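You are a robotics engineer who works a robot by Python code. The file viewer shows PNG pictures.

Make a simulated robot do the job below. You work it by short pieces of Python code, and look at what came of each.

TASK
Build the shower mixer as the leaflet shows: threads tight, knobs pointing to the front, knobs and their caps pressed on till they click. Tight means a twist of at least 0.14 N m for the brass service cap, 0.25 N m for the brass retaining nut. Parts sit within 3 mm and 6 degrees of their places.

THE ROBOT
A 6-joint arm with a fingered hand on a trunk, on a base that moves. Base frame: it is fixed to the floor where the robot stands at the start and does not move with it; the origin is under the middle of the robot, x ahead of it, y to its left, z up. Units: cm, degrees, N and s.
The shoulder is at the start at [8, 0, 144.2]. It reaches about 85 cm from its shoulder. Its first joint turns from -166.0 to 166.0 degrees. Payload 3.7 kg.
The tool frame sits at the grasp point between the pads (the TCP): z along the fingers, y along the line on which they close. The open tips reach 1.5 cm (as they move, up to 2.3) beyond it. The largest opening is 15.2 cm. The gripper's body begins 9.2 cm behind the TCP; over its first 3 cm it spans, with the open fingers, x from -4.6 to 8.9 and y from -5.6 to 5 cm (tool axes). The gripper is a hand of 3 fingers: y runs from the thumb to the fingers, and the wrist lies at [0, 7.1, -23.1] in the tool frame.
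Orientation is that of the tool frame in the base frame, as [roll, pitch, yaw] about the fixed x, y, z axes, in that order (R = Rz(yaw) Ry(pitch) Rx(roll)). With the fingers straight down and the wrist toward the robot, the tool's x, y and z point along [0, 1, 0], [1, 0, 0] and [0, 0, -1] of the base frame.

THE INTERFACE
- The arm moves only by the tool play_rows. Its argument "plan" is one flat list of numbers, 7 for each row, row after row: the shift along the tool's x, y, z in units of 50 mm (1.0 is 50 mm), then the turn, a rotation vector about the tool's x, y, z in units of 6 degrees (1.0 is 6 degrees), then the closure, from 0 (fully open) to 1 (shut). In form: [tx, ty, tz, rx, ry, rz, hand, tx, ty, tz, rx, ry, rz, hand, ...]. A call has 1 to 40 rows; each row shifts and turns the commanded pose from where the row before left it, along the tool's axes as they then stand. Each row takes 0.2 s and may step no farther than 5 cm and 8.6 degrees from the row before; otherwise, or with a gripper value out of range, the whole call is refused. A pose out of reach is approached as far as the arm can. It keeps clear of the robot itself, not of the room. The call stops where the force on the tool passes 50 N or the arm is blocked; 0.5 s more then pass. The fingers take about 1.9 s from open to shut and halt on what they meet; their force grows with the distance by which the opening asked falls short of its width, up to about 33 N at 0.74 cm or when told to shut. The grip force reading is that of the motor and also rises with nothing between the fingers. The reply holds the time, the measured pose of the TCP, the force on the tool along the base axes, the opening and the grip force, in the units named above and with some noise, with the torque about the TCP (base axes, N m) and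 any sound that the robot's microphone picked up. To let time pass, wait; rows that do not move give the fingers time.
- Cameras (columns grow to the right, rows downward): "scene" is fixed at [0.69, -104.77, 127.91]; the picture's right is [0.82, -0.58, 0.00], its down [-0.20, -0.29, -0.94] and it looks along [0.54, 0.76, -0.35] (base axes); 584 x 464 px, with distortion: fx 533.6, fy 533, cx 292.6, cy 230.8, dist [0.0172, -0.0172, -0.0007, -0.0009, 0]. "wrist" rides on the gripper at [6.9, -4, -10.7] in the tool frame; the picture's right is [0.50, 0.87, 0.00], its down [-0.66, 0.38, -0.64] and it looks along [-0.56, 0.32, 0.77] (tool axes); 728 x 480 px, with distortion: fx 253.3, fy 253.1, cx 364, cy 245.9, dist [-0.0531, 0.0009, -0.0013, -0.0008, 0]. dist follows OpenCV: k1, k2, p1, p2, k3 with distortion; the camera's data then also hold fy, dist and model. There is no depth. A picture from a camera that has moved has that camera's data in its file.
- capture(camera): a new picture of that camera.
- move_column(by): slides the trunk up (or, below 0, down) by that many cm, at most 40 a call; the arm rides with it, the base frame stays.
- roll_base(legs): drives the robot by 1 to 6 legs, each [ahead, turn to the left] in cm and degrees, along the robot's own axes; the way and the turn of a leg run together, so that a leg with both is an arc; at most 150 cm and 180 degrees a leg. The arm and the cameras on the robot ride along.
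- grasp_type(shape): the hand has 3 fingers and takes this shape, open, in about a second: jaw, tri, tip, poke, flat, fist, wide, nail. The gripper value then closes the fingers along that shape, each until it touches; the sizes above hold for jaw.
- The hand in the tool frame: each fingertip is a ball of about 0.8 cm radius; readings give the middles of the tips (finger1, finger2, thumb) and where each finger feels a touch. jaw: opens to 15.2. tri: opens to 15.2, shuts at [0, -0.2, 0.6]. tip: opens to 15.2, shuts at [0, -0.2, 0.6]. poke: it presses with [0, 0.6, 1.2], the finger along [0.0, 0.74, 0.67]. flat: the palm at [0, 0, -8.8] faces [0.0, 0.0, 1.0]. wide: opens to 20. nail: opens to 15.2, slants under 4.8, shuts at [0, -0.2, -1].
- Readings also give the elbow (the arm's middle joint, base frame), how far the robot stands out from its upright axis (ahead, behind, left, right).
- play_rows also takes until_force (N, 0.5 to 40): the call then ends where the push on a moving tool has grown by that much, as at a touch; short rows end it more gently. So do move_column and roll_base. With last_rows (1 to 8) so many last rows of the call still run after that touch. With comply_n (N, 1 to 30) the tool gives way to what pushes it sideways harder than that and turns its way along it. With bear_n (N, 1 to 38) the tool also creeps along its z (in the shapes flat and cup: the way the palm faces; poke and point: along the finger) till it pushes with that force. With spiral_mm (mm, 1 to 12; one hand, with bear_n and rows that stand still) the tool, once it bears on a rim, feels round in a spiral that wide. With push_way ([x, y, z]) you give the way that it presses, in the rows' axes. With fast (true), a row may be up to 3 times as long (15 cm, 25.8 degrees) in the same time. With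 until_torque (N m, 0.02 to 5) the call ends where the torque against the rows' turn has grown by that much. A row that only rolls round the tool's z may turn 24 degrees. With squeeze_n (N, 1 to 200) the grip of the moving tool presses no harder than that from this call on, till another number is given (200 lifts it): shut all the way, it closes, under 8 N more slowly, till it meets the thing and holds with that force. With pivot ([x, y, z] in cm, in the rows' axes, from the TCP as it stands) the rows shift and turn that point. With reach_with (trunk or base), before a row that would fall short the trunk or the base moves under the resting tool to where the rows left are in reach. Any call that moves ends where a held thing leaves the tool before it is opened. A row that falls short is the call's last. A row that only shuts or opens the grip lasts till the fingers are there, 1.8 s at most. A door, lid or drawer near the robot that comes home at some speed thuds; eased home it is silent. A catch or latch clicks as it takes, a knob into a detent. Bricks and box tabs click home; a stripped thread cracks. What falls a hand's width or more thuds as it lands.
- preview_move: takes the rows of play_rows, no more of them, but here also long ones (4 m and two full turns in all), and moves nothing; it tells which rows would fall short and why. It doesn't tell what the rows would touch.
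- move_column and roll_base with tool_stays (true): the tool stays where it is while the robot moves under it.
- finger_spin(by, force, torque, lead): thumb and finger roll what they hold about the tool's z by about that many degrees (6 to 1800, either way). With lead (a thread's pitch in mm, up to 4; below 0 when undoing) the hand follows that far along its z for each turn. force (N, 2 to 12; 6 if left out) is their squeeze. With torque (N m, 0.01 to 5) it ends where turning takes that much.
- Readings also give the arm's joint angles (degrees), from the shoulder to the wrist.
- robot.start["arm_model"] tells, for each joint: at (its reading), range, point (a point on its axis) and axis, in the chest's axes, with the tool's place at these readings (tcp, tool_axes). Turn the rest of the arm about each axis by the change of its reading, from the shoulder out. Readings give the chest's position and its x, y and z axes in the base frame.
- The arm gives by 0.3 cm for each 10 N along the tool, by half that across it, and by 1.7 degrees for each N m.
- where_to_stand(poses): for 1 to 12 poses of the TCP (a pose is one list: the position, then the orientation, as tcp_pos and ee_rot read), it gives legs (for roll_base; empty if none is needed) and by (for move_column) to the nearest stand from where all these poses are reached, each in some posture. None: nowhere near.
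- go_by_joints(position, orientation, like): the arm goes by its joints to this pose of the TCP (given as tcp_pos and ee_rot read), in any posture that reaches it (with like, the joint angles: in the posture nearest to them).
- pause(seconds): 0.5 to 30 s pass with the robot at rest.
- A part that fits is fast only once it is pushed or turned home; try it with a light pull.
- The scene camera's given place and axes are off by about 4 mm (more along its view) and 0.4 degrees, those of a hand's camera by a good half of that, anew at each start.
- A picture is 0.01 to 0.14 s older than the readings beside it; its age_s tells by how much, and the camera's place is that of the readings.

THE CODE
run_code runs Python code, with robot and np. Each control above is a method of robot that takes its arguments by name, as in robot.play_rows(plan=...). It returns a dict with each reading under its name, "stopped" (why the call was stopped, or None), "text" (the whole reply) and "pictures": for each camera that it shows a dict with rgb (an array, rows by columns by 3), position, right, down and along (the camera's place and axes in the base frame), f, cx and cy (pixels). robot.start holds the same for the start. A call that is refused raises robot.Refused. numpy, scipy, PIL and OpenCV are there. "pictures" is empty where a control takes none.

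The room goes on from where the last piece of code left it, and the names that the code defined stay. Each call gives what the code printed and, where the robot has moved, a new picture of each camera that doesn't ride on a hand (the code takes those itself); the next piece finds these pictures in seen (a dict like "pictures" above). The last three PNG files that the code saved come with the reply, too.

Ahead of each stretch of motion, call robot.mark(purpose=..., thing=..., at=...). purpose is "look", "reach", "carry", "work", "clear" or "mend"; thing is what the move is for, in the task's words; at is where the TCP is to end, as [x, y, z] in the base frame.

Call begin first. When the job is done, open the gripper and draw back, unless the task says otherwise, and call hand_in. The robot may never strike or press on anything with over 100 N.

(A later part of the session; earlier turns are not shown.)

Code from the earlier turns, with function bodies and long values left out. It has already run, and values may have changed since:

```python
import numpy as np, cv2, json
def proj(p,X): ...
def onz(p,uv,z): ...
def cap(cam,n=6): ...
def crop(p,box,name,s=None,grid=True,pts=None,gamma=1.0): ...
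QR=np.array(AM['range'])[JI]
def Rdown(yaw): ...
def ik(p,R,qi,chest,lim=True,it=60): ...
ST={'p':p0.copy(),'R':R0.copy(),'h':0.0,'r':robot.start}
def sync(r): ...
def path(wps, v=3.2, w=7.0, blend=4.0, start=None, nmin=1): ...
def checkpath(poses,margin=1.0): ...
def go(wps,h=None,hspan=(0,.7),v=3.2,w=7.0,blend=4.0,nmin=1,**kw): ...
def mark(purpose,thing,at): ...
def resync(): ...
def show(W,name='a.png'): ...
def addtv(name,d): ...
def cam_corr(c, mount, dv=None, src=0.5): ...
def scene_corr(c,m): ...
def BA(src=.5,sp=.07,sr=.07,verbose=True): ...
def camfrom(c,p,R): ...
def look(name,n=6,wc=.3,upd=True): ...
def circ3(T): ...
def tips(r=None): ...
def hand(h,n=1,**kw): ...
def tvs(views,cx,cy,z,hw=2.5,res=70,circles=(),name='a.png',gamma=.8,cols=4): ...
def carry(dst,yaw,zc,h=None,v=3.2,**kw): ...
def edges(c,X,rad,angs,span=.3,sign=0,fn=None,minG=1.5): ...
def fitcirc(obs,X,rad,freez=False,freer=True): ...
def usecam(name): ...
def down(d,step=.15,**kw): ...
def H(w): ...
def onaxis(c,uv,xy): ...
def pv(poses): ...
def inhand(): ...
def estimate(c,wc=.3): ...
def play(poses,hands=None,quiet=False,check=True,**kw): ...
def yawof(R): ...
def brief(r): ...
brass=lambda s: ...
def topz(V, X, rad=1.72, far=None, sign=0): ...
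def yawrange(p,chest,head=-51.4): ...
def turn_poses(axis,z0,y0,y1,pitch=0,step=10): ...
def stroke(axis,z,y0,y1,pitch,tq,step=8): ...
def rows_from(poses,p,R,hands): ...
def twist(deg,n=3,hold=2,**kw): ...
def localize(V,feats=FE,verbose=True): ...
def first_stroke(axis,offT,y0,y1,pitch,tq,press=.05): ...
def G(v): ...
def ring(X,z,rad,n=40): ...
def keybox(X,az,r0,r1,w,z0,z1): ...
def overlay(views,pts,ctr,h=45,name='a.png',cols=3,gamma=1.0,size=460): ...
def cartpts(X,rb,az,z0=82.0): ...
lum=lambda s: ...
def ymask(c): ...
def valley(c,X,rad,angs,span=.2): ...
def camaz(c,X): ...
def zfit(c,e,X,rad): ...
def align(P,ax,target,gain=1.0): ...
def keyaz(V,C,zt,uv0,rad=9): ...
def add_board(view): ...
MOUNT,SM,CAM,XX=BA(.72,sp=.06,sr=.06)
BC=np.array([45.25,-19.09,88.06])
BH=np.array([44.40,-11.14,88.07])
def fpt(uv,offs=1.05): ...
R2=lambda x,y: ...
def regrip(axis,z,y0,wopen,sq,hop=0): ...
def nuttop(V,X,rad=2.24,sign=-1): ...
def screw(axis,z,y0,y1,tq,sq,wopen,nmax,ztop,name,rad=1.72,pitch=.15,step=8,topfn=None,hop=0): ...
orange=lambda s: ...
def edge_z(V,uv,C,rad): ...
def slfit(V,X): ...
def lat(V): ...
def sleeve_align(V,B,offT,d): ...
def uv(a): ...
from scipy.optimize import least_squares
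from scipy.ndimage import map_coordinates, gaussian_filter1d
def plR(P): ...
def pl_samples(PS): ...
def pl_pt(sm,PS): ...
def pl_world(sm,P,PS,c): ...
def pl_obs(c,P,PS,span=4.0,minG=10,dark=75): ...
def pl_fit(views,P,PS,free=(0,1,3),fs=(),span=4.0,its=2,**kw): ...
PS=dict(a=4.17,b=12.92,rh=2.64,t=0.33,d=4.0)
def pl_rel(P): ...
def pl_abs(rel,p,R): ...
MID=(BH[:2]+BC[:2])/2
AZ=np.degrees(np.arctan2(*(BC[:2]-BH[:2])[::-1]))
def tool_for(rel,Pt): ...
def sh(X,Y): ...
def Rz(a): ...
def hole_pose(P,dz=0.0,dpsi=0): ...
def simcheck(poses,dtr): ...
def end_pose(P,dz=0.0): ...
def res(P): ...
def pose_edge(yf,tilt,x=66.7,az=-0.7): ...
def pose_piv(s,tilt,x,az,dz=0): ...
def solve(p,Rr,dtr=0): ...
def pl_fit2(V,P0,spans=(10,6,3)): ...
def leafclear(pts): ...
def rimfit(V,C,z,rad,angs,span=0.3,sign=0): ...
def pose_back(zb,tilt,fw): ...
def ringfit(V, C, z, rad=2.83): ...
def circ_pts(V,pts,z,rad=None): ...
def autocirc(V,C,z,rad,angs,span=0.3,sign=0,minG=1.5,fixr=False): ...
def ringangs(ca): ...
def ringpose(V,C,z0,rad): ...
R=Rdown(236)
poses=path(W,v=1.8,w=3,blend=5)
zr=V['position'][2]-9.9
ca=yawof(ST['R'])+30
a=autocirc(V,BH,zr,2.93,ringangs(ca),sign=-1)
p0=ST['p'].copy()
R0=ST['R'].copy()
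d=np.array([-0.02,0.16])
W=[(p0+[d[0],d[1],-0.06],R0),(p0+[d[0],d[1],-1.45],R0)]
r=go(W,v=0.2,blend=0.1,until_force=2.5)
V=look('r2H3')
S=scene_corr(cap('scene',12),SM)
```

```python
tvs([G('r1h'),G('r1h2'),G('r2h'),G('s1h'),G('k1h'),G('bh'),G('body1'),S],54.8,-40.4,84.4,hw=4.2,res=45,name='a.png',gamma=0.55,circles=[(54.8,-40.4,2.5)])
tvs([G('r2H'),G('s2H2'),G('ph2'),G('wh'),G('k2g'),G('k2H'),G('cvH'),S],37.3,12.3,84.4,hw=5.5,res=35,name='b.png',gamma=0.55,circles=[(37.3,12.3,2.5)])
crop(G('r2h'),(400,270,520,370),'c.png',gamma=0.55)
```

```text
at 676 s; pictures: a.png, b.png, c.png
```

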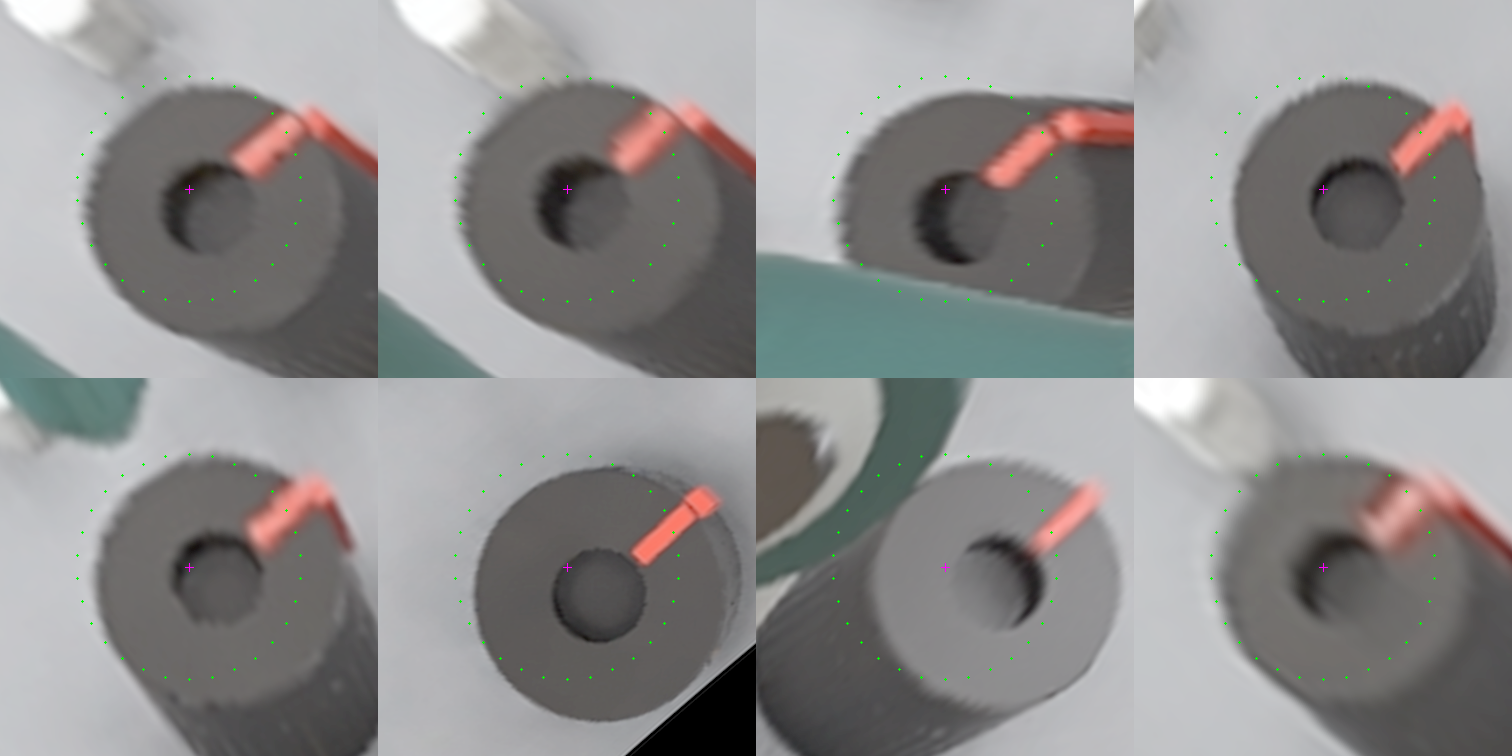

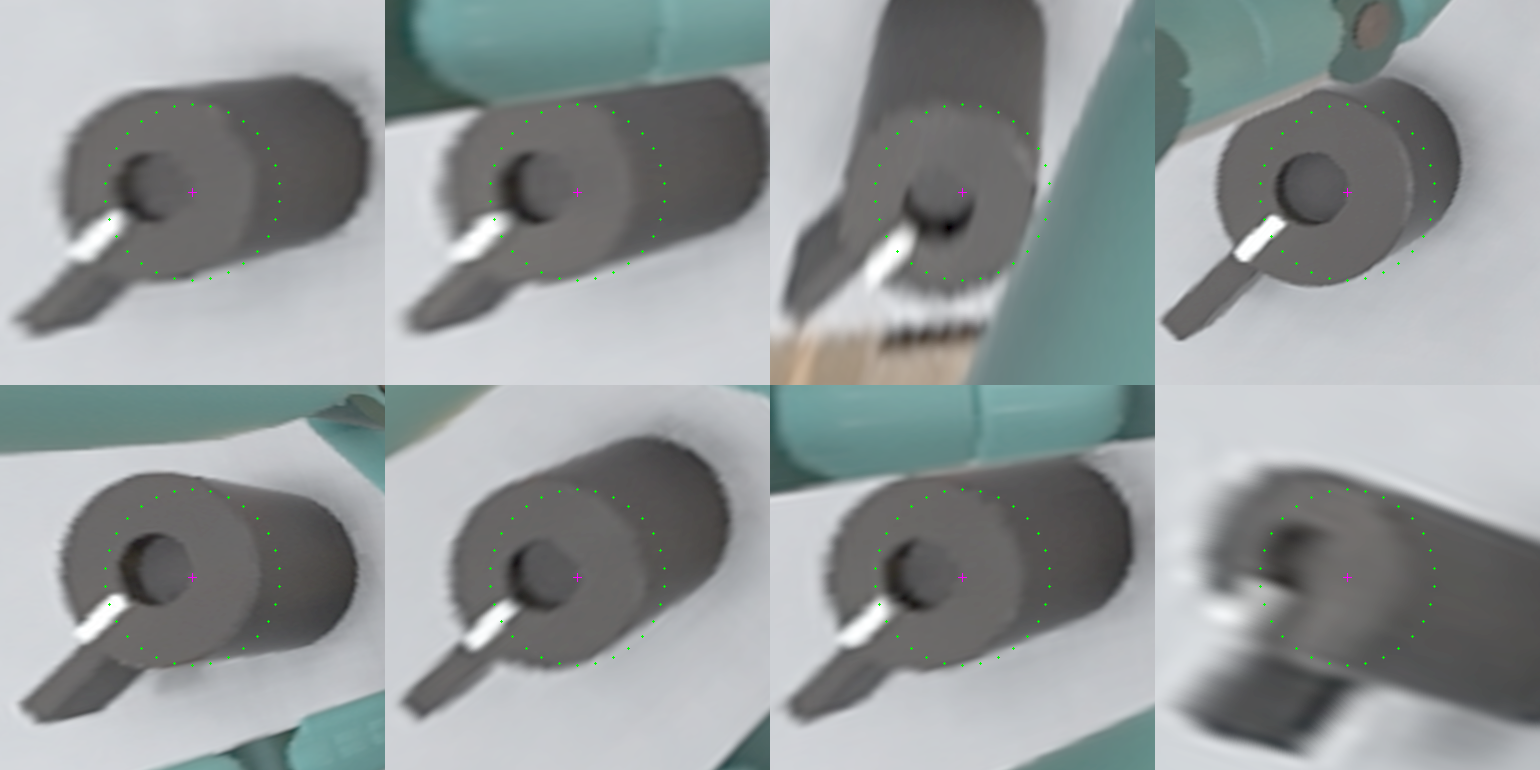

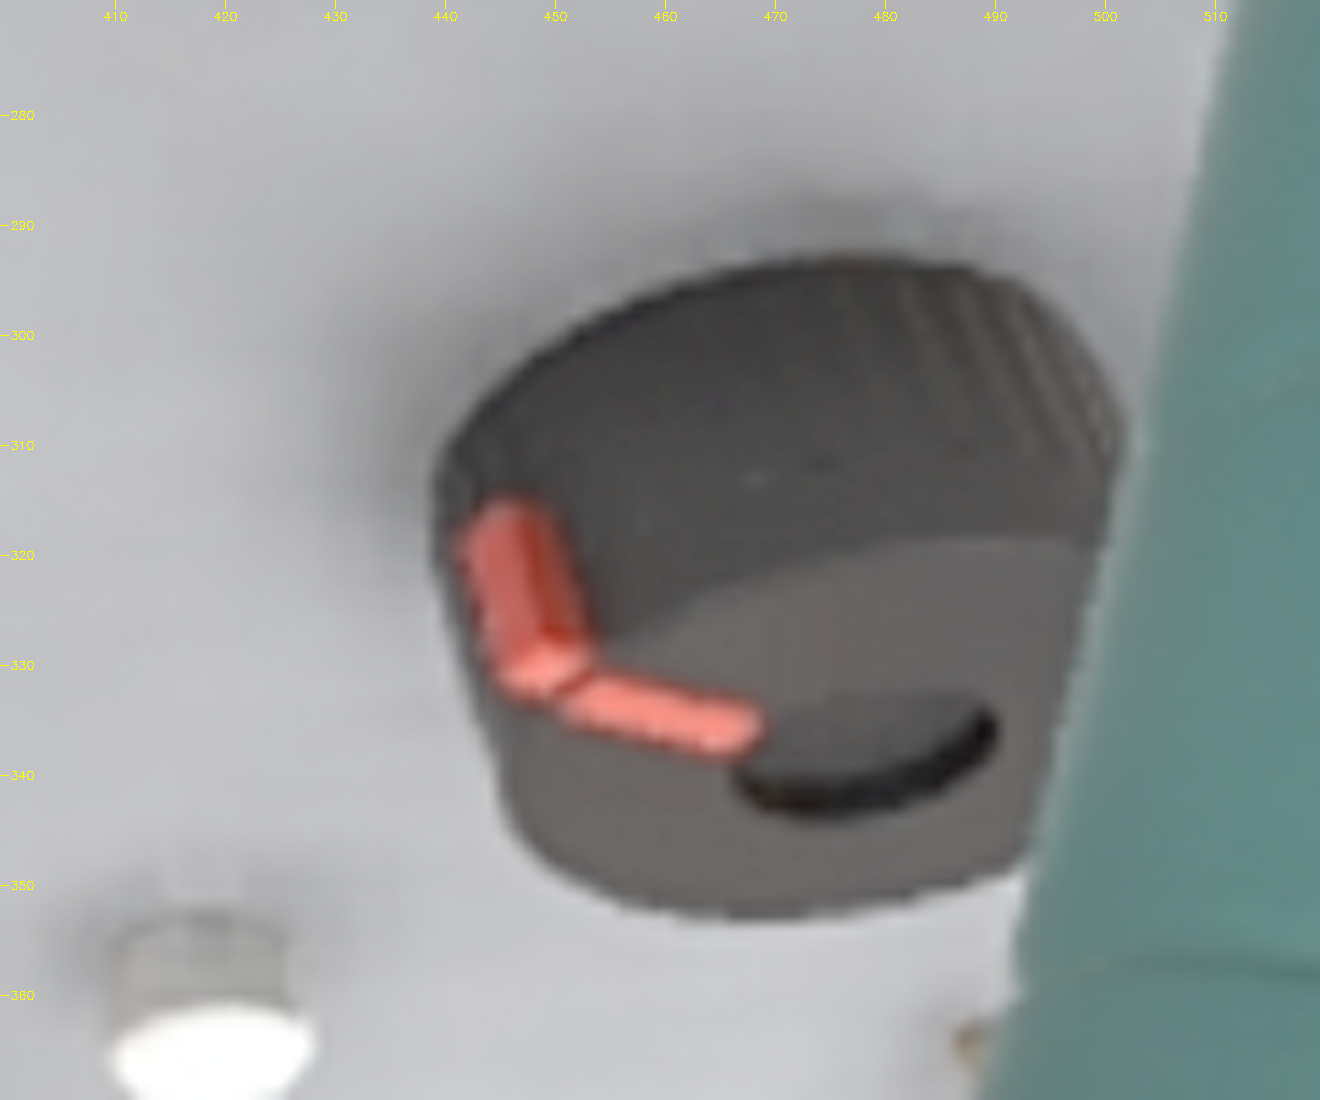

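```python
def knobfit(views,C,z0,rad=2.72):
    # silhouette of the top face's far rim in several views -> centre, height, radius
    C=np.array(C,float); z=z0
    for it in range(3):
        O=[]
        for c in views:
            ca=np.degrees(np.arctan2(*(np.array(c['position'][:2])-C)[::-1])); g=c['rgb'].astype(float).mean(2)
            for a in ca+180+np.arange(-75,76,5):
                s=np.arange(-0.45,0.451,0.01); P3=np.c_[C+np.outer(rad+s,uv(a)),np.full(len(s),z)]
                px=proj(c,P3)
                if px.min()<2 or px[:,0].max()>g.shape[1]-3 or px[:,1].max()>g.shape[0]-3: continue
                prof=map_coordinates(g,[px[:,1],px[:,0]],order=1); gr=gaussian_filter1d(prof,3,order=1,mode='nearest'); i=np.argmax(gr)
                col=c['rgb'][int(px[-1,1]),int(px[-1,0])].astype(float)
                if prof[0]<70 and prof[-1]>110 and np.ptp(col)<22 and 3<i<len(s)-4: O.append((c,px[i]))
        def res(x): return [np.linalg.norm(onz(c,p,x[2])[:2]-x[:2])-x[3] for c,p in O]
        s=least_squares(res,np.r_[C,z,rad],loss='cauchy',f_scale=0.04); C=s.x[:2]; z=s.x[2]; rad=s.x[3]
    return np.round(s.x,2),len(O),round(np.median(np.abs(s.fun)),3)
print(knobfit([G(n) for n in ['r1h','r1h2','r2h','s1h','k1h','bh','body1']],(54.2,-41.1),84.7))
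print(knobfit([G(n) for n in ['r2H','wh','k2g','k2H','cvH','ph2','wg']],(37.4,13.1),84.7))
def yr(p,chest,head=-51.4,margin=2.0):
    A=Rz(head); pl=A.T@(np.array(p,float)-np.array(chest)); sh_=np.array(chest)+A@np.array([8,0,0])
    c=270+np.degrees(np.arctan2(p[1]-sh_[1],p[0]-sh_[0]))
    q=np.array([-np.degrees(np.arctan2(pl[1],pl[0]-8)),20,80,-20,-70,-140.]); q,e=ik(pl,A.T@Rdown(c-30),q,(0,0,0),lim=False)
    ok=[]
    for ys in (np.arange(c-30,c+12,1.0),np.arange(c-30,c-150,-1.0)):
        qq=q.copy()
        for y in ys:
            qq,e=ik(pl,A.T@Rdown(y),qq,(0,0,0),lim=False)
            if e<0.05 and np.all(qq>QR[:,0]+margin) and np.all(qq<QR[:,1]-margin) and qq[2]>10: ok.append(y)
            elif ys[1]<ys[0] and len(ok): break
    return (round(min(ok)),round(max(ok))) if ok else None
for tz in (139.9,143,145,147.5):
    ch=[12.8,-13.35,tz]
    print(tz,'red',yr([54.2,-41.1,84.4],ch),'lever',yr([37.4,13.1,84.4],ch),'BH',yr(np.r_[BH[:2],95.6],ch),yr(np.r_[BH[:2],93.6],ch),'BC',yr(np.r_[BC[:2],95.6],ch),yr(np.r_[BC[:2],93.6],ch))
```

```text
(array([ 54.19, -41.22,  84.6 ,   2.79]), 167, np.float64(0.031))
(array([37.45, 13.18, 84.48,  2.83]), 144, np.float64(0.04))
139.9 red (113, 231) lever (217, 321) BH (221, 278) (215, 279) BC (204, 261) (198, 262)
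143 red (90, 232) lever (201, 322) BH (212, 279) (206, 280) BC (195, 262) (190, 263)
145 red (101, 232) lever (180, 322) BH (206, 280) (201, 280) BC (190, 263) (184, 263)
147.5 red (124, 233) lever (180, 323) BH (200, 280) (194, 281) BC (183, 263) (178, 264)
at 676 s; pictures: none, as the robot has not moved
```

```python
KL=np.array([37.45,13.15]); KR=np.array([54.19,-41.2])
p0=ST['p'].copy(); R0=ST['R'].copy()
mark('clear','second chrome ring',[p0[0],p0[1],96.6])
r=play([(p0+[0,0,0.12],R0),(p0+[0,0,0.42],R0),(p0+[0,0,0.55],R0)],[H(6.3)]*3)
if r['grip_width']>5.9:
    r=robot.move_column(by=5); ST['r']=r; sync(r)
    V=look('r2H4'); crop(V,(250,0,470,300),'b.png',gamma=0.5)
    mark('reach','lever knob',[KL[0],KL[1],84.0])
    r=robot.grasp_type(shape='tip'); ST['r']=r; ST['h']=0
    Rg=Rdown(200)
    W=[([41.5,0,95.5],Rdown(222)),([KL[0],KL[1],88.0],Rg)]
    poses=path(W,v=2.6,blend=6); print(len(poses),checkpath(poses),solve([KL[0],KL[1],84],Rg))
    if pv(poses):
        r=go(W,h=H(8.0),hspan=(0.0,0.6),v=2.6,blend=6)
        V=look('lh'); show(V)
```

```text
time: 676.7 | tcp_pos: [44.37, -11.14, 91.59] | ee_rot: [180.0, 0.0, -124.0] | force: [0.0, -0.6, 0.7] | torque: [0.05, 0.03, 0.0] | grip_width: 6.14 | grasp_force: 0.0 | joint angles: [-82.6, -6.7, 0.0, 124.1, -35.9, -96.5, -126.0] | joints allow a turn about the tool's z of: [30.0, -40.0]
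  ST [ 44.38 -11.11  91.57] yaw 236.1
look r2H4 cam-cmd [-0.07 -0.01 -0.01] tcp-cmd [0. 0. 0.] rot [0.05 0.03 0.06]
12 (np.float64(-4.2), (8, array([-114.,   16.,   84.,  -37., -119.,  -67.]))) (array([-118.,   26.,   52.,  -28., -107.,  -45.]), 0.0, [[25.1, -3.0, 115.8], [28.1, 3.8, 110.7], [35.0, 19.8, 107.1]])
preview: would fall short: row 6, 7, 8, 9, 10, 11 (row 6: joint 5 at its end (1 is at the shoulder); short by 0.8 cm and 1.0 degrees; no clear posture reaches the last pose from here; it does with the base -10.0 cm ahead and 0.0 to the left; it does with the tool turned by [6.0, 14.0, 0.0] degrees about the base axes; with reach_with the robot looks for a place from which the rows are in reach)
at 679 s; pictures: scene, b.png
```

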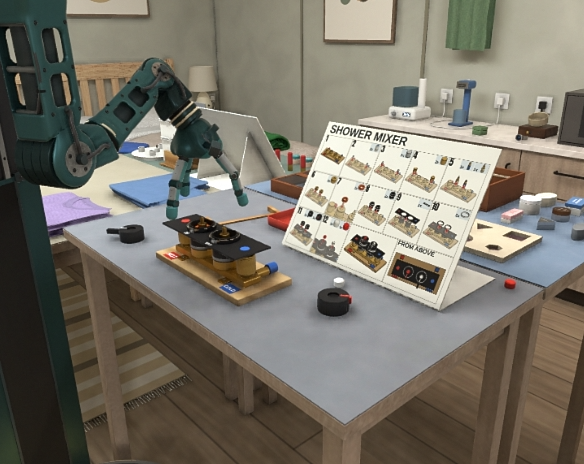

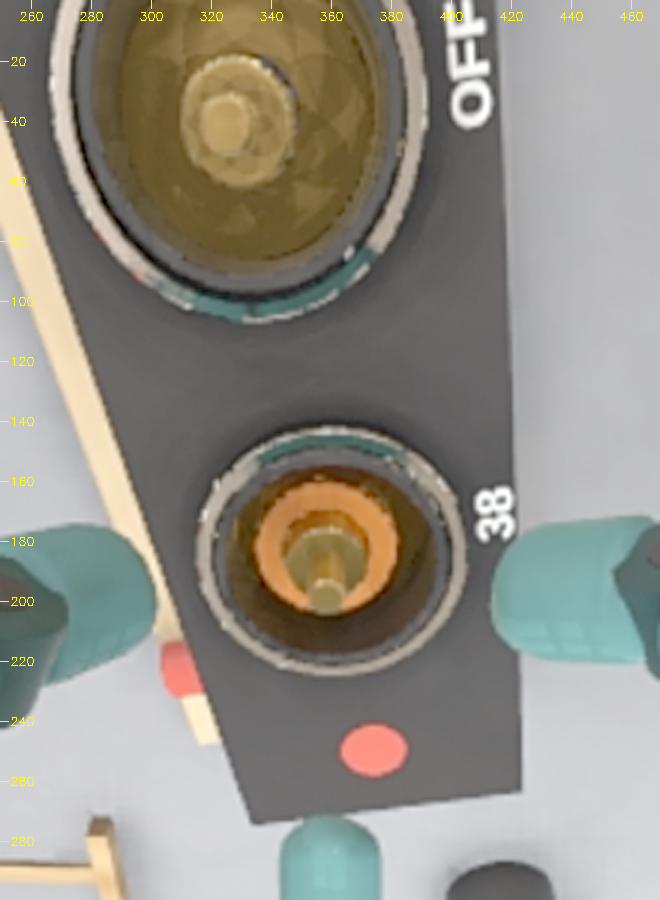

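```python
ch=ST['r']['chest position']
for p in [(44.4,-11.1,96),(42,-2,95),(40.5,4,93),(38.8,9,90),(37.45,13.15,87.5),(37.45,13.15,84)]: print(p,yr(p,ch))
Rg=Rdown(208)
W=[([41.8,-1,95.0],Rdown(238)),([39.3,7.5,91.0],Rdown(226)),([KL[0],KL[1],87.0],Rg)]
poses=path(W,v=2.4,blend=5); print(len(poses),checkpath(poses)); pv(poses)
Wb=[([KL[0]+0.3,KL[1]-0.5,87.0],Rdown(211)),([40.3,5.5,93.0],Rdown(234)),([43.2,-5,95.7],Rdown(247)),([BC[0],BC[1],95.6],Rdown(259))]
pb=path(Wb,v=2.4,blend=4,start=(np.r_[KL,84.0],Rg)); print(len(pb),checkpath(poses+path([(np.r_[KL,84.0],Rg)],start=poses[-1])+pb))
```

```text
(44.4, -11.1, 96) (208, 279)
(42, -2, 95) (221, 297)
(40.5, 4, 93) (223, 308)
(38.8, 9, 90) (219, 316)
(37.45, 13.15, 87.5) (208, 322)
(37.45, 13.15, 84) (180, 322)
13 (np.float64(2.7), (10, array([-118.,   18.,   75.,  -36., -112.,  -66.])))
preview: every row is in reach
18 (np.float64(2.7), (10, array([-118.,   18.,   75.,  -36., -112.,  -66.])))
at 679 s; pictures: scene
```

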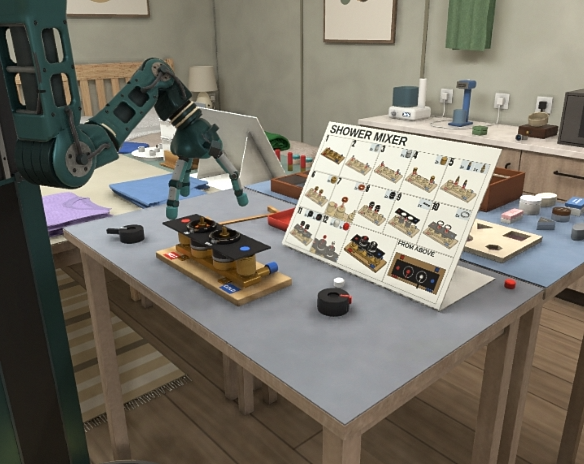

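```python
r=go(W,h=H(8.0),hspan=(0.0,0.5),v=2.4,blend=5)
V=look('lh'); show(V)
print(knobfit([V,G('wh'),G('k2g'),G('k2H')],KL,84.55,2.8))
tvs([V],KL[0],KL[1],84.6,hw=6.5,res=60,name='b.png',gamma=0.55,circles=[(KL[0],KL[1],2.8),(KL[0],KL[1],1.02)])
```

```text
time: 682.0 | tcp_pos: [37.56, 13.21, 86.92] | ee_rot: [-179.7, 0.2, -152.1] | force: [0.4, 0.5, 0.7] | torque: [0.0, -0.02, -0.03] | grip_width: 7.94 | grasp_force: 0.0 | joint angles: [-119.0, 22.7, 0.0, 64.5, -32.6, -111.9, -55.9] | joints allow a turn about the tool's z of: [10.0, -110.0]
  ST [37.45 13.15 87.  ] yaw 208.0
look lh cam-cmd [-0.07  0.02 -0.11] tcp-cmd [ 0.11  0.06 -0.08] rot [-0.08 -0.22 -0.11]
(array([37.52, 13.  , 84.53,  2.85]), 98, np.float64(0.038))
at 682 s; pictures: scene, a.png, b.png
```

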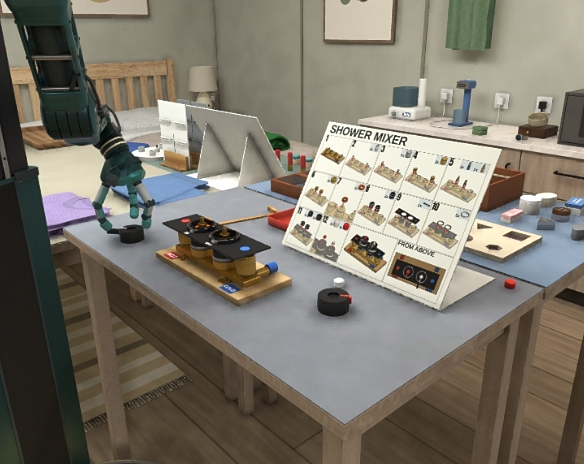

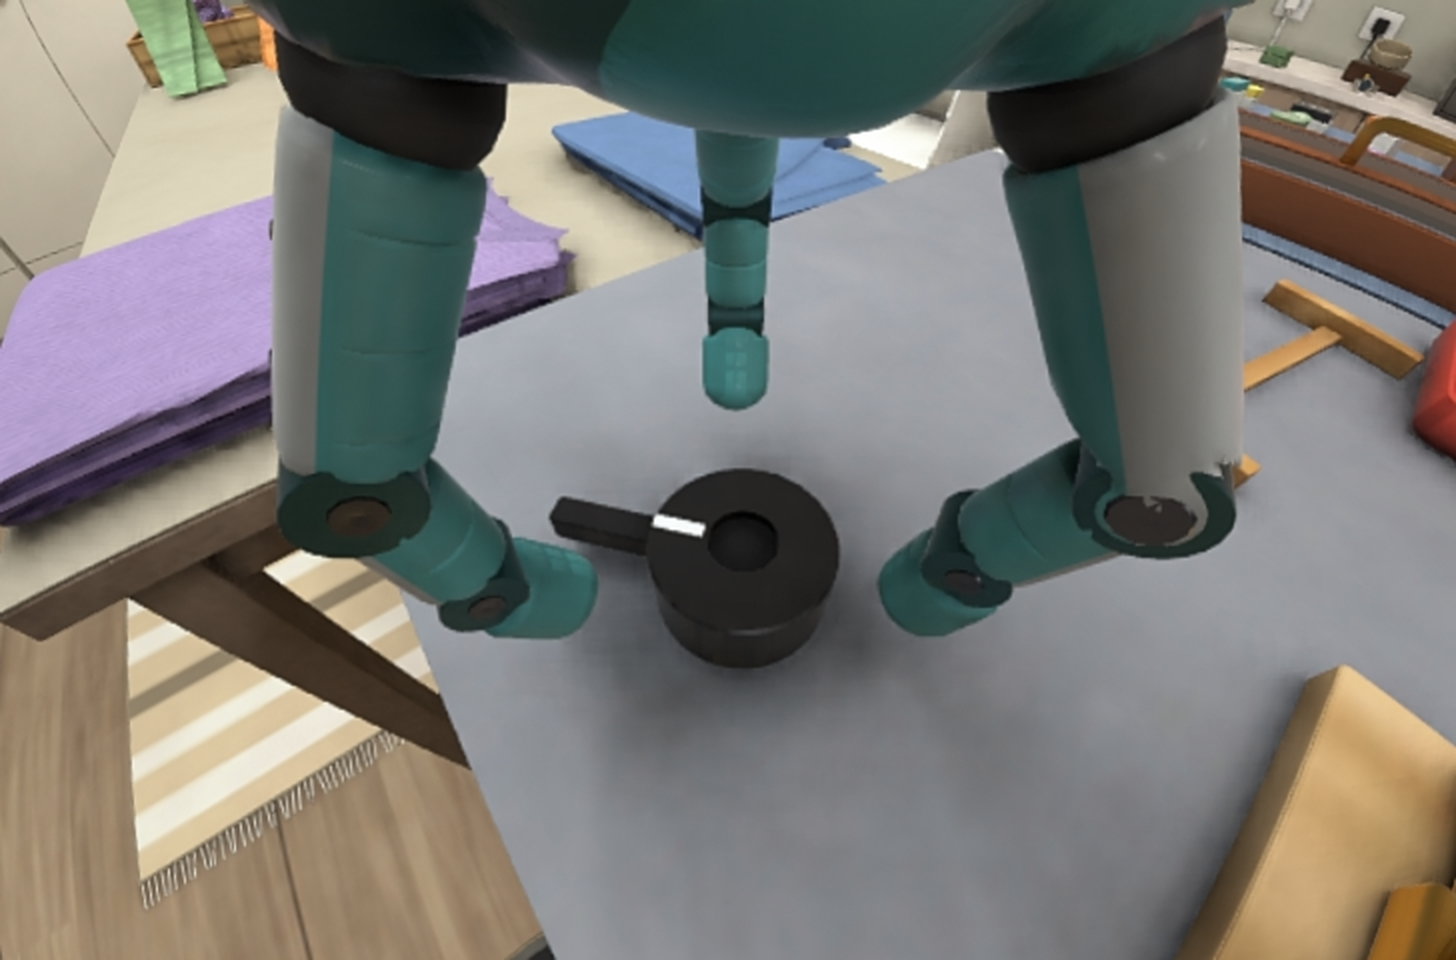

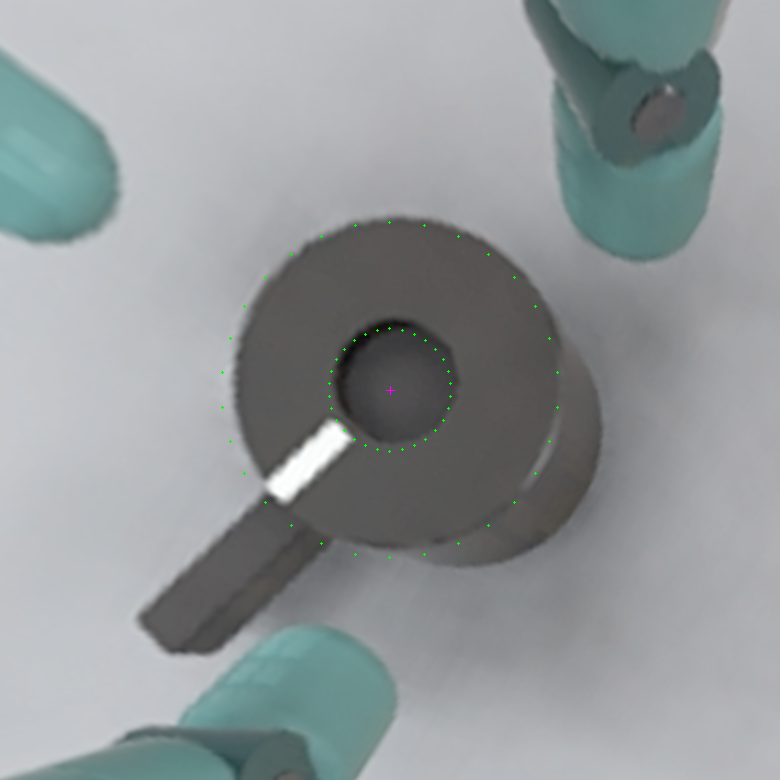

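```python
KL=np.array([37.55,13.03])
mark('reach','lever knob',[KL[0],KL[1],84.0])
r=go([([KL[0],KL[1],84.0],Rg)],h=H(6.8),v=0.9)
poses=[(ST['p'].copy(),ST['R'].copy())]*4
r=play(poses,[H(4.2)]*4,squeeze_n=20)
print(r['fingertips'],r.get('touch'))
V=look('lc'); show(V)
tvs([V],KL[0],KL[1],84.6,hw=6.5,res=60,name='b.png',gamma=0.55,circles=[(KL[0],KL[1],2.75),(KL[0],KL[1],1.02)])
print(V['tool'][0],V['position'])
```

```text
time: 683.3 | tcp_pos: [37.61, 13.11, 84.17] | ee_rot: [179.8, -0.1, -152.0] | force: [-0.2, -0.3, 0.8] | torque: [-0.01, 0.0, 0.01] | grip_width: 6.85 | grasp_force: 0.1 | joint angles: [-118.5, 24.2, 0.0, 55.6, -31.0, -105.2, -52.4] | joints allow a turn about the tool's z of: [230.0, -110.0]
  ST [37.55 13.03 84.  ] yaw 208.0
time: 684.9 | tcp_pos: [37.61, 13.13, 84.14] | ee_rot: [179.8, 0.0, -152.0] | force: [1.1, -0.1, -0.4] | mean force: [-0.17, -0.04, -0.01] | torque: [0.03, -0.03, -0.02] | grip_width: 5.13 | grasp_force: 19.1 | touch: [[2.53, 1.36, 0.55], [-2.28, 1.27, 0.48], [-0.11, -2.78, 0.53]] | joint angles: [-118.5, 24.3, 0.0, 55.5, -31.0, -105.1, -52.4] | joints allow a turn about the tool's z of: [230.0, -110.0]
  ST [37.55 13.03 84.  ] yaw 208.0
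[[2.93, 1.69, 0.53], [-2.69, 1.59, 0.51], [0.02, -3.28, 0.5]] [[2.53, 1.36, 0.55], [-2.28, 1.27, 0.48], [-0.11, -2.78, 0.53]]
look lc cam-cmd [ 0.07  0.16 -0.03] tcp-cmd [0.06 0.1  0.14] rot [ 0.16  0.06 -0.08]
[37.6  13.13 84.01] [33.27  6.54 94.33]
at 685 s; pictures: scene, a.png, b.png
```

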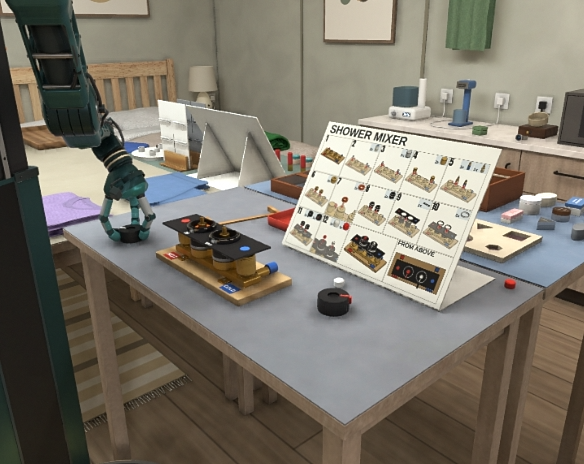

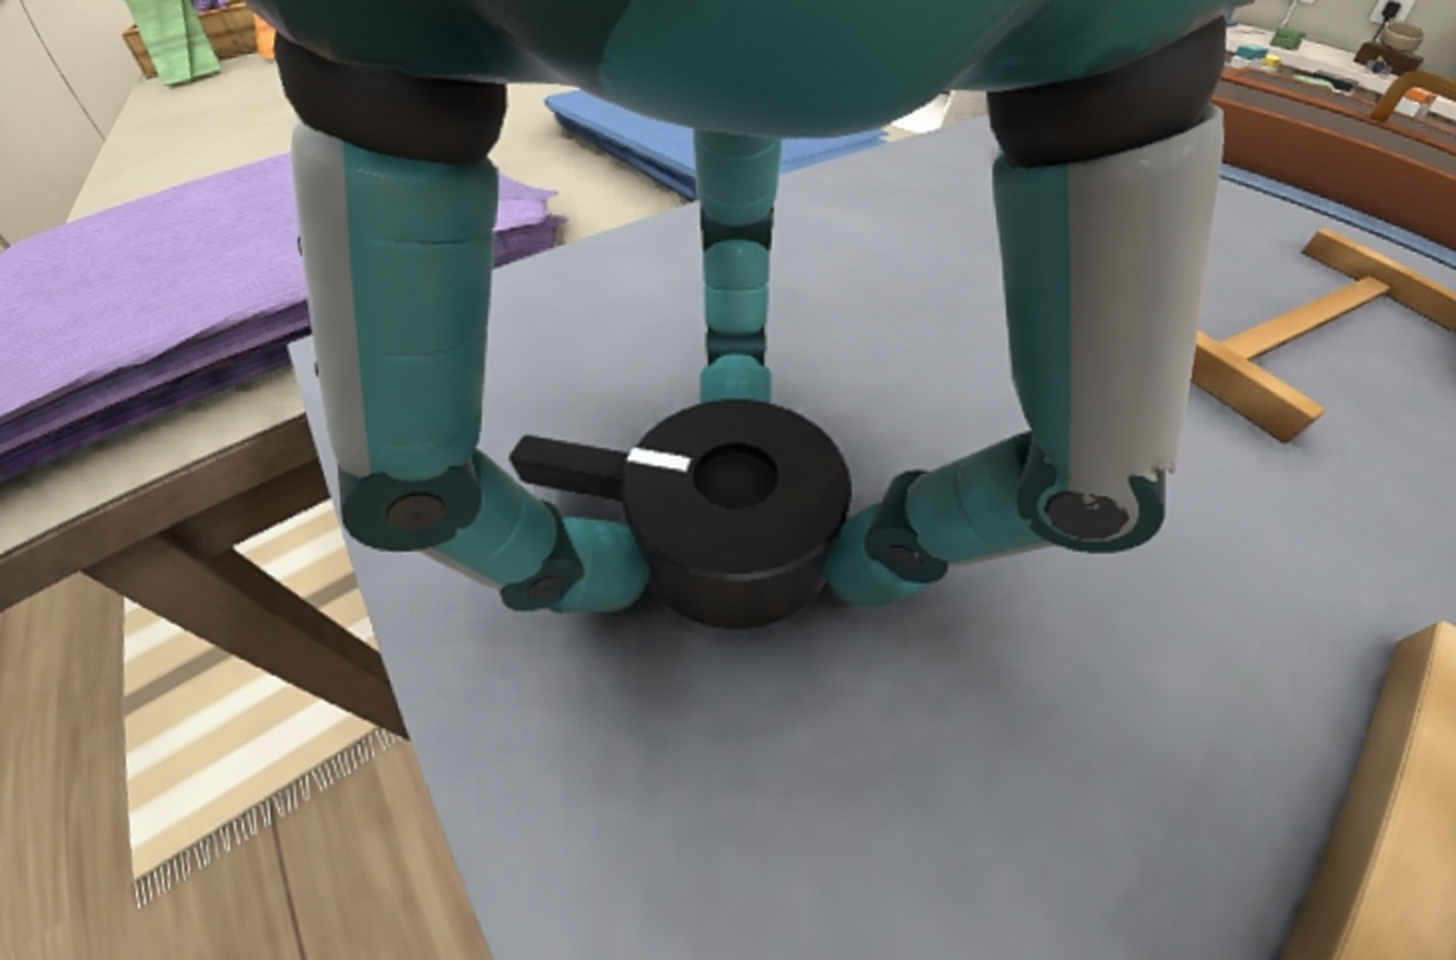

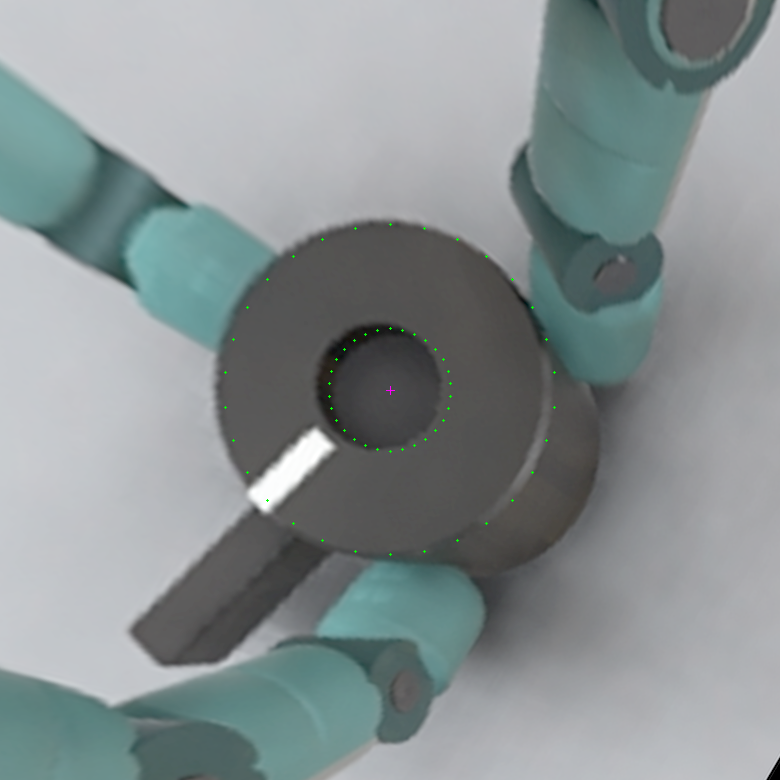

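```python
def sil_pts(V,C,z,rad,angs,span=0.35):
    g=V['rgb'].astype(float).mean(2); out=[]
    for a in angs:
        s=np.arange(-span,span+1e-6,0.01); P3=np.c_[np.array(C[:2])+np.outer(rad+s,uv(a)),np.full(len(s),z)]
        px=proj(V,P3); prof=map_coordinates(g,[px[:,1],px[:,0]],order=1); gr=gaussian_filter1d(prof,2.5,order=1,mode='nearest'); i=np.argmax(gr)
        if gr[i]>0.35 and 3<i<len(s)-4: out.append(px[i])
    return out
def knob_inhand(V,C,zb,h=None,rad=None):
    ca=np.degrees(np.arctan2(*(np.array(V['position'][:2])-C[:2])[::-1]))
    T=sil_pts(V,C,zb+(h or 2.65),2.78,ca+180+np.arange(-80,81,4)); B=sil_pts(V,C,zb,2.75,ca+np.arange(-45,46,3))
    def res(x): 
        rr=rad or x[2]
        zb_=zb if rad is None else x[2]; zt=x[3] if h is None else zb_+h
        return [np.linalg.norm(onz(V,p,zt)[:2]-x[:2])-rr for p in T]+[np.linalg.norm(onz(V,p,zb_)[:2]-x[:2])-rr for p in B]
    s=least_squares(res,np.r_[C[:2],2.76 if rad is None else zb,zb+2.65],loss='cauchy',f_scale=0.03)
    return np.round(s.x,3),len(T),len(B),round(np.median(np.abs(s.fun)),3)
def stripe_az(V,C,z,az,r0=1.2,r1=2.55,fn=None):
    img=V['rgb'].astype(float); g=img.mean(2) if fn is None else fn(img); X=[]
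    for rr in np.arange(r0,r1,0.05):
        s=np.arange(-0.6,0.601,0.02); P3=np.c_[np.array(C[:2])+rr*uv(az)+np.outer(s,uv(az+90)),np.full(len(s),z)]
        px=proj(V,P3); p=map_coordinates(g,[px[:,1],px[:,0]],order=1); w=np.clip(p-(p.max()+np.median(p[:8]))/2,0,None)
        X.append((rr,(w*s).sum()/w.sum()))
    X=np.array(X); k=np.polyfit(X[:,0],X[:,1],1)
    return round(az+np.degrees(np.arctan(k[0])),2),round(az+np.degrees(np.arctan2(X[:,1].mean(),X[:,0].mean())),2)
def lever_az(V,C,z,az,side):
    g=V['rgb'].astype(float).mean(2); X=[]
    for rr in np.arange(3.1,5.4,0.05):
        s=np.arange(0.0,0.9,0.01); P3=np.c_[np.array(C[:2])+rr*uv(az)+np.outer(side*s,uv(az+90)),np.full(len(s),z)]
        px=proj(V,P3); p=map_coordinates(g,[px[:,1],px[:,0]],order=1); gr=gaussian_filter1d(p,2.5,order=1,mode='nearest'); X.append((rr,side*s[np.argmax(gr)]))
    X=np.array(X); k=np.polyfit(X[:,0],X[:,1],1); return round(az+np.degrees(np.arctan(k[0])),2),round(k[1],2)
o=knob_inhand(V,KL,81.99); print(o)
o1=knob_inhand(G('lh'),KL,81.99); print(o1)
for c,oo in((V,o),(G('lh'),o1)):
    print(stripe_az(c,oo[0][:2],oo[0][3]+0.08,134),lever_az(c,oo[0][:2],oo[0][3],134,-1))
```

```text
(array([37.53, 13.07,  2.75, 84.75]), 41, 30, np.float64(0.008))
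(array([37.57, 13.01,  2.79, 84.57]), 41, 31, np.float64(0.007))
(np.float64(134.16), np.float64(134.08)) (np.float64(134.66), np.float64(-0.11))
(np.float64(133.74), np.float64(131.94)) (np.float64(133.85), np.float64(-0.24))
at 685 s; pictures: none, as the robot has not moved
```

```python
relK=ST['R'].T@(np.r_[o[0][:2],81.99]-V['tool'][0]); print(relK); dz_cam=V['position'][2]-81.99
R=Rdown(260.0); t=BC[:2]-(R@relK)[:2]; print(t)
Wb=[([KL[0]+0.2,KL[1]-0.3,86.8],Rdown(212)),([40.3,5.5,93.2],Rdown(235)),([43.2,-5,95.9],Rdown(248)),([t[0],t[1],95.7],R)]
poses=path(Wb,v=2.4,blend=4); print(len(poses),checkpath(poses))
mark('carry','lever knob',[t[0],t[1],93.4])
if pv(poses):
    r=play(poses)
    V=look('lC'); show(V); crop(V,(270,90,450,300),'b.png',gamma=0.5)
    print(knob_inhand(V,BC,V['position'][2]-dz_cam))
```

```text
[ 0.09 -0.02  2.02]
[ 45.24 -19.  ]
18 (np.float64(4.5), (2, array([-117.,   17.,   76.,  -37., -110.,  -69.])))
preview: every row is in reach
time: 689.0 | tcp_pos: [45.21, -19.0, 96.03] | ee_rot: [180.0, 0.1, -100.1] | force: [0.0, -0.5, -0.8] | torque: [0.0, -0.01, 0.0] | grip_width: 5.13 | grasp_force: 19.9 | touch: [[2.52, 1.42, 0.59], [-2.32, 1.28, 0.46], [-0.01, -2.8, 0.58]] | joint angles: [-56.8, -13.3, 0.0, 128.7, -10.0, -76.7, -165.8] | joints allow a turn about the tool's z of: [70.0, 0.0]
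  ST [ 45.24 -19.    95.7 ] yaw 260.0
look lC cam-cmd [ 0.03 -0.07  0.02] tcp-cmd [-0.03 -0.    0.33] rot [ 0.08  0.08 -0.05]
(array([ 45.39, -19.54,   2.59,  97.04]), 40, 14, np.float64(0.023))
at 689 s; pictures: scene, a.png, b.png
```

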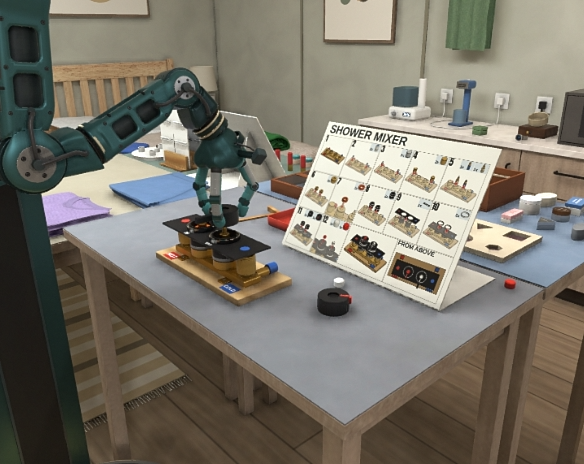

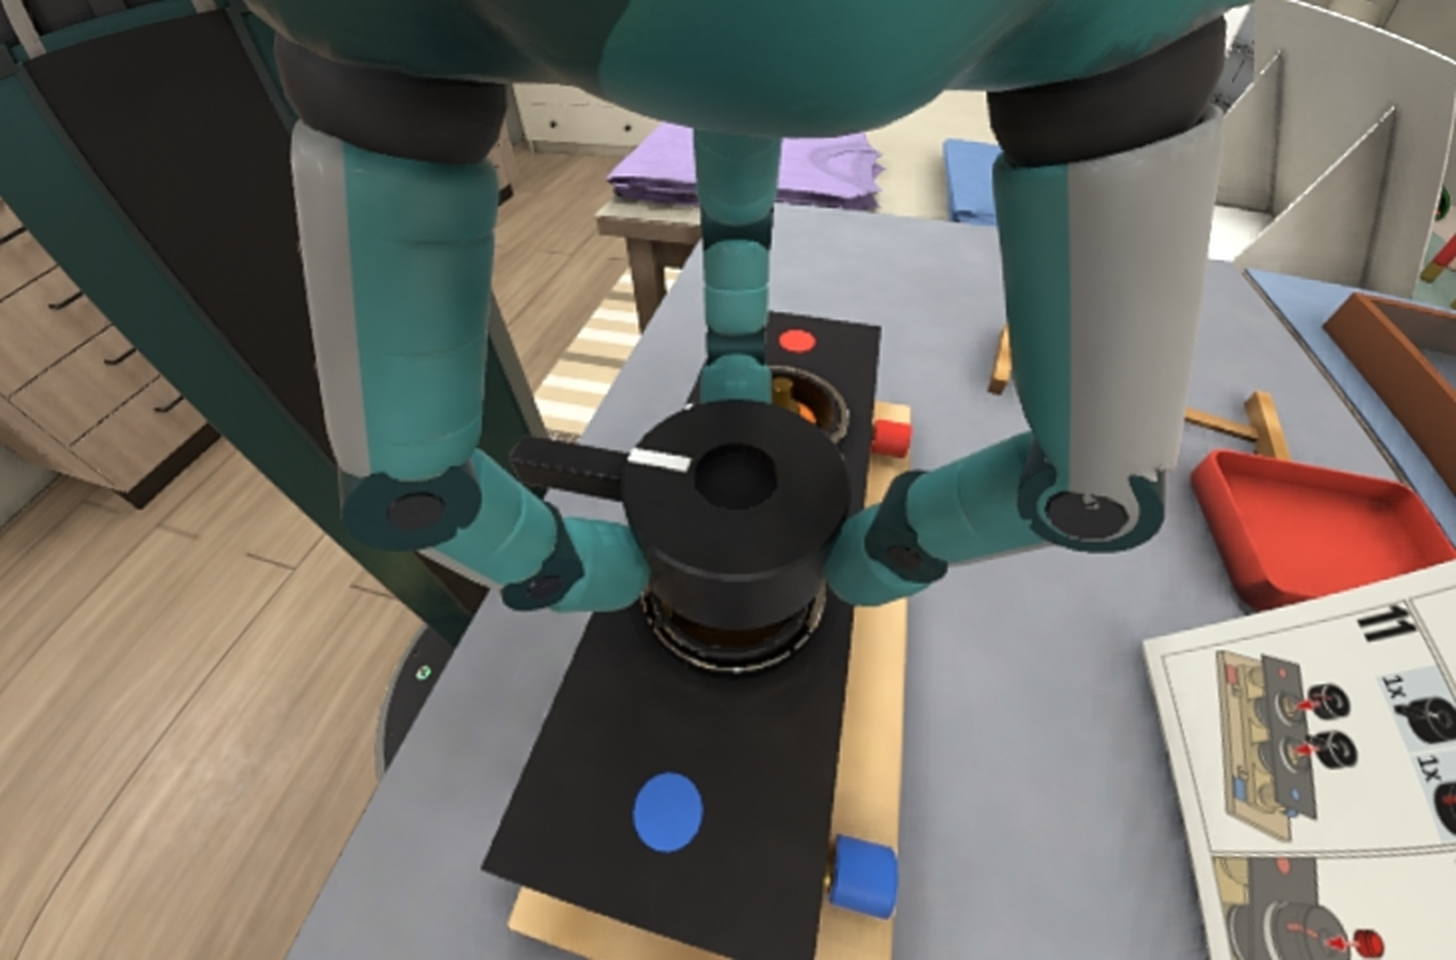

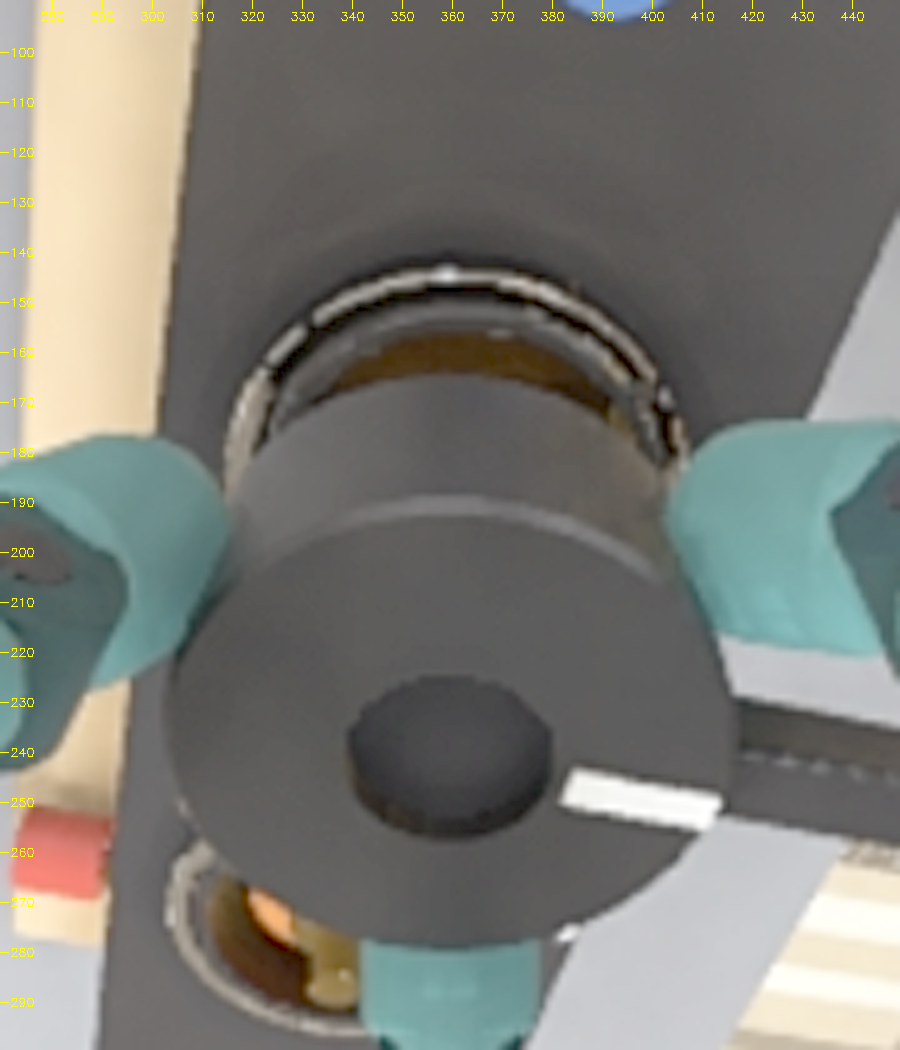

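```python
c=G('r2H4')
a=autocirc(c,BC,91.15,2.97,np.arange(0,360,6),sign=-1,span=0.3); print('ring in r2H4',a)
sp=onz(c,(324.3,40.2),92.85); nk=onz(c,(328.8,39.8),91.4); print('spindle',sp,'neck',nk)
ca=yawof(ST['R'])+30
b=autocirc(V,BC,91.15,a[1],ca+np.arange(-85,86,5),sign=-1,span=0.3,fixr=True); print('ring now',b)
b2=autocirc(V,BC,91.15,a[1],ca+np.arange(-85,86,5),sign=-1,span=0.3); print('ring now free r',b2)
print('BH spindle now',onz(V,(336,287.2),92.85),' in r2H4',onz(c,(358.5,198.5),92.85))
P2,_,e,n=pl_fit([V],np.r_[MID,90.35,AZ,0,0],PS,(0,1,2,3),span=6,its=3); print(np.round(P2,2),e,n)
kc=V['tool'][0]+ST['R']@relK; print('knob axis',kc)
tvs([c],BC[0],BC[1],91.15,hw=3.5,res=80,circles=[(a[0][0],a[0][1],a[1])],name='a.png',gamma=0.6)
tvs([c],BC[0],BC[1],92.85,hw=1.5,res=180,circles=[(sp[0],sp[1],0.4)],name='b.png',gamma=0.6)
zb=V['position'][2]-dz_cam
print(stripe_az(V,kc,zb+2.76+0.08,186.2),autocirc(V,kc,zb+2.76,1.04,np.arange(0,360,10),sign=1,span=0.2,minG=0.3))
```

```text
ring in r2H4 (array([ 45.25, -19.04]), np.float64(3.04), 41, np.float64(0.014))
spindle [ 45.3  -19.03  92.85] neck [ 45.26 -19.04  91.4 ]
ring now (array([ 45.16, -19.07]), np.float64(3.04), 33, np.float64(0.009))
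ring now free r (array([ 45.17, -19.08]), np.float64(3.027), 33, np.float64(0.008))
BH spindle now [ 44.48 -11.27  92.85]  in r2H4 [ 44.44 -11.07  92.85]
[ 44.67 -15.32  90.39 -84.14   0.     0.  ] 0.23983623515912633 83
knob axis [ 45.26 -19.12  93.75]
(np.float64(186.43), np.float64(186.31)) (array([ 45.23, -19.09]), np.float64(1.036), 36, np.float64(0.011))
at 689 s; pictures: a.png, b.png
```

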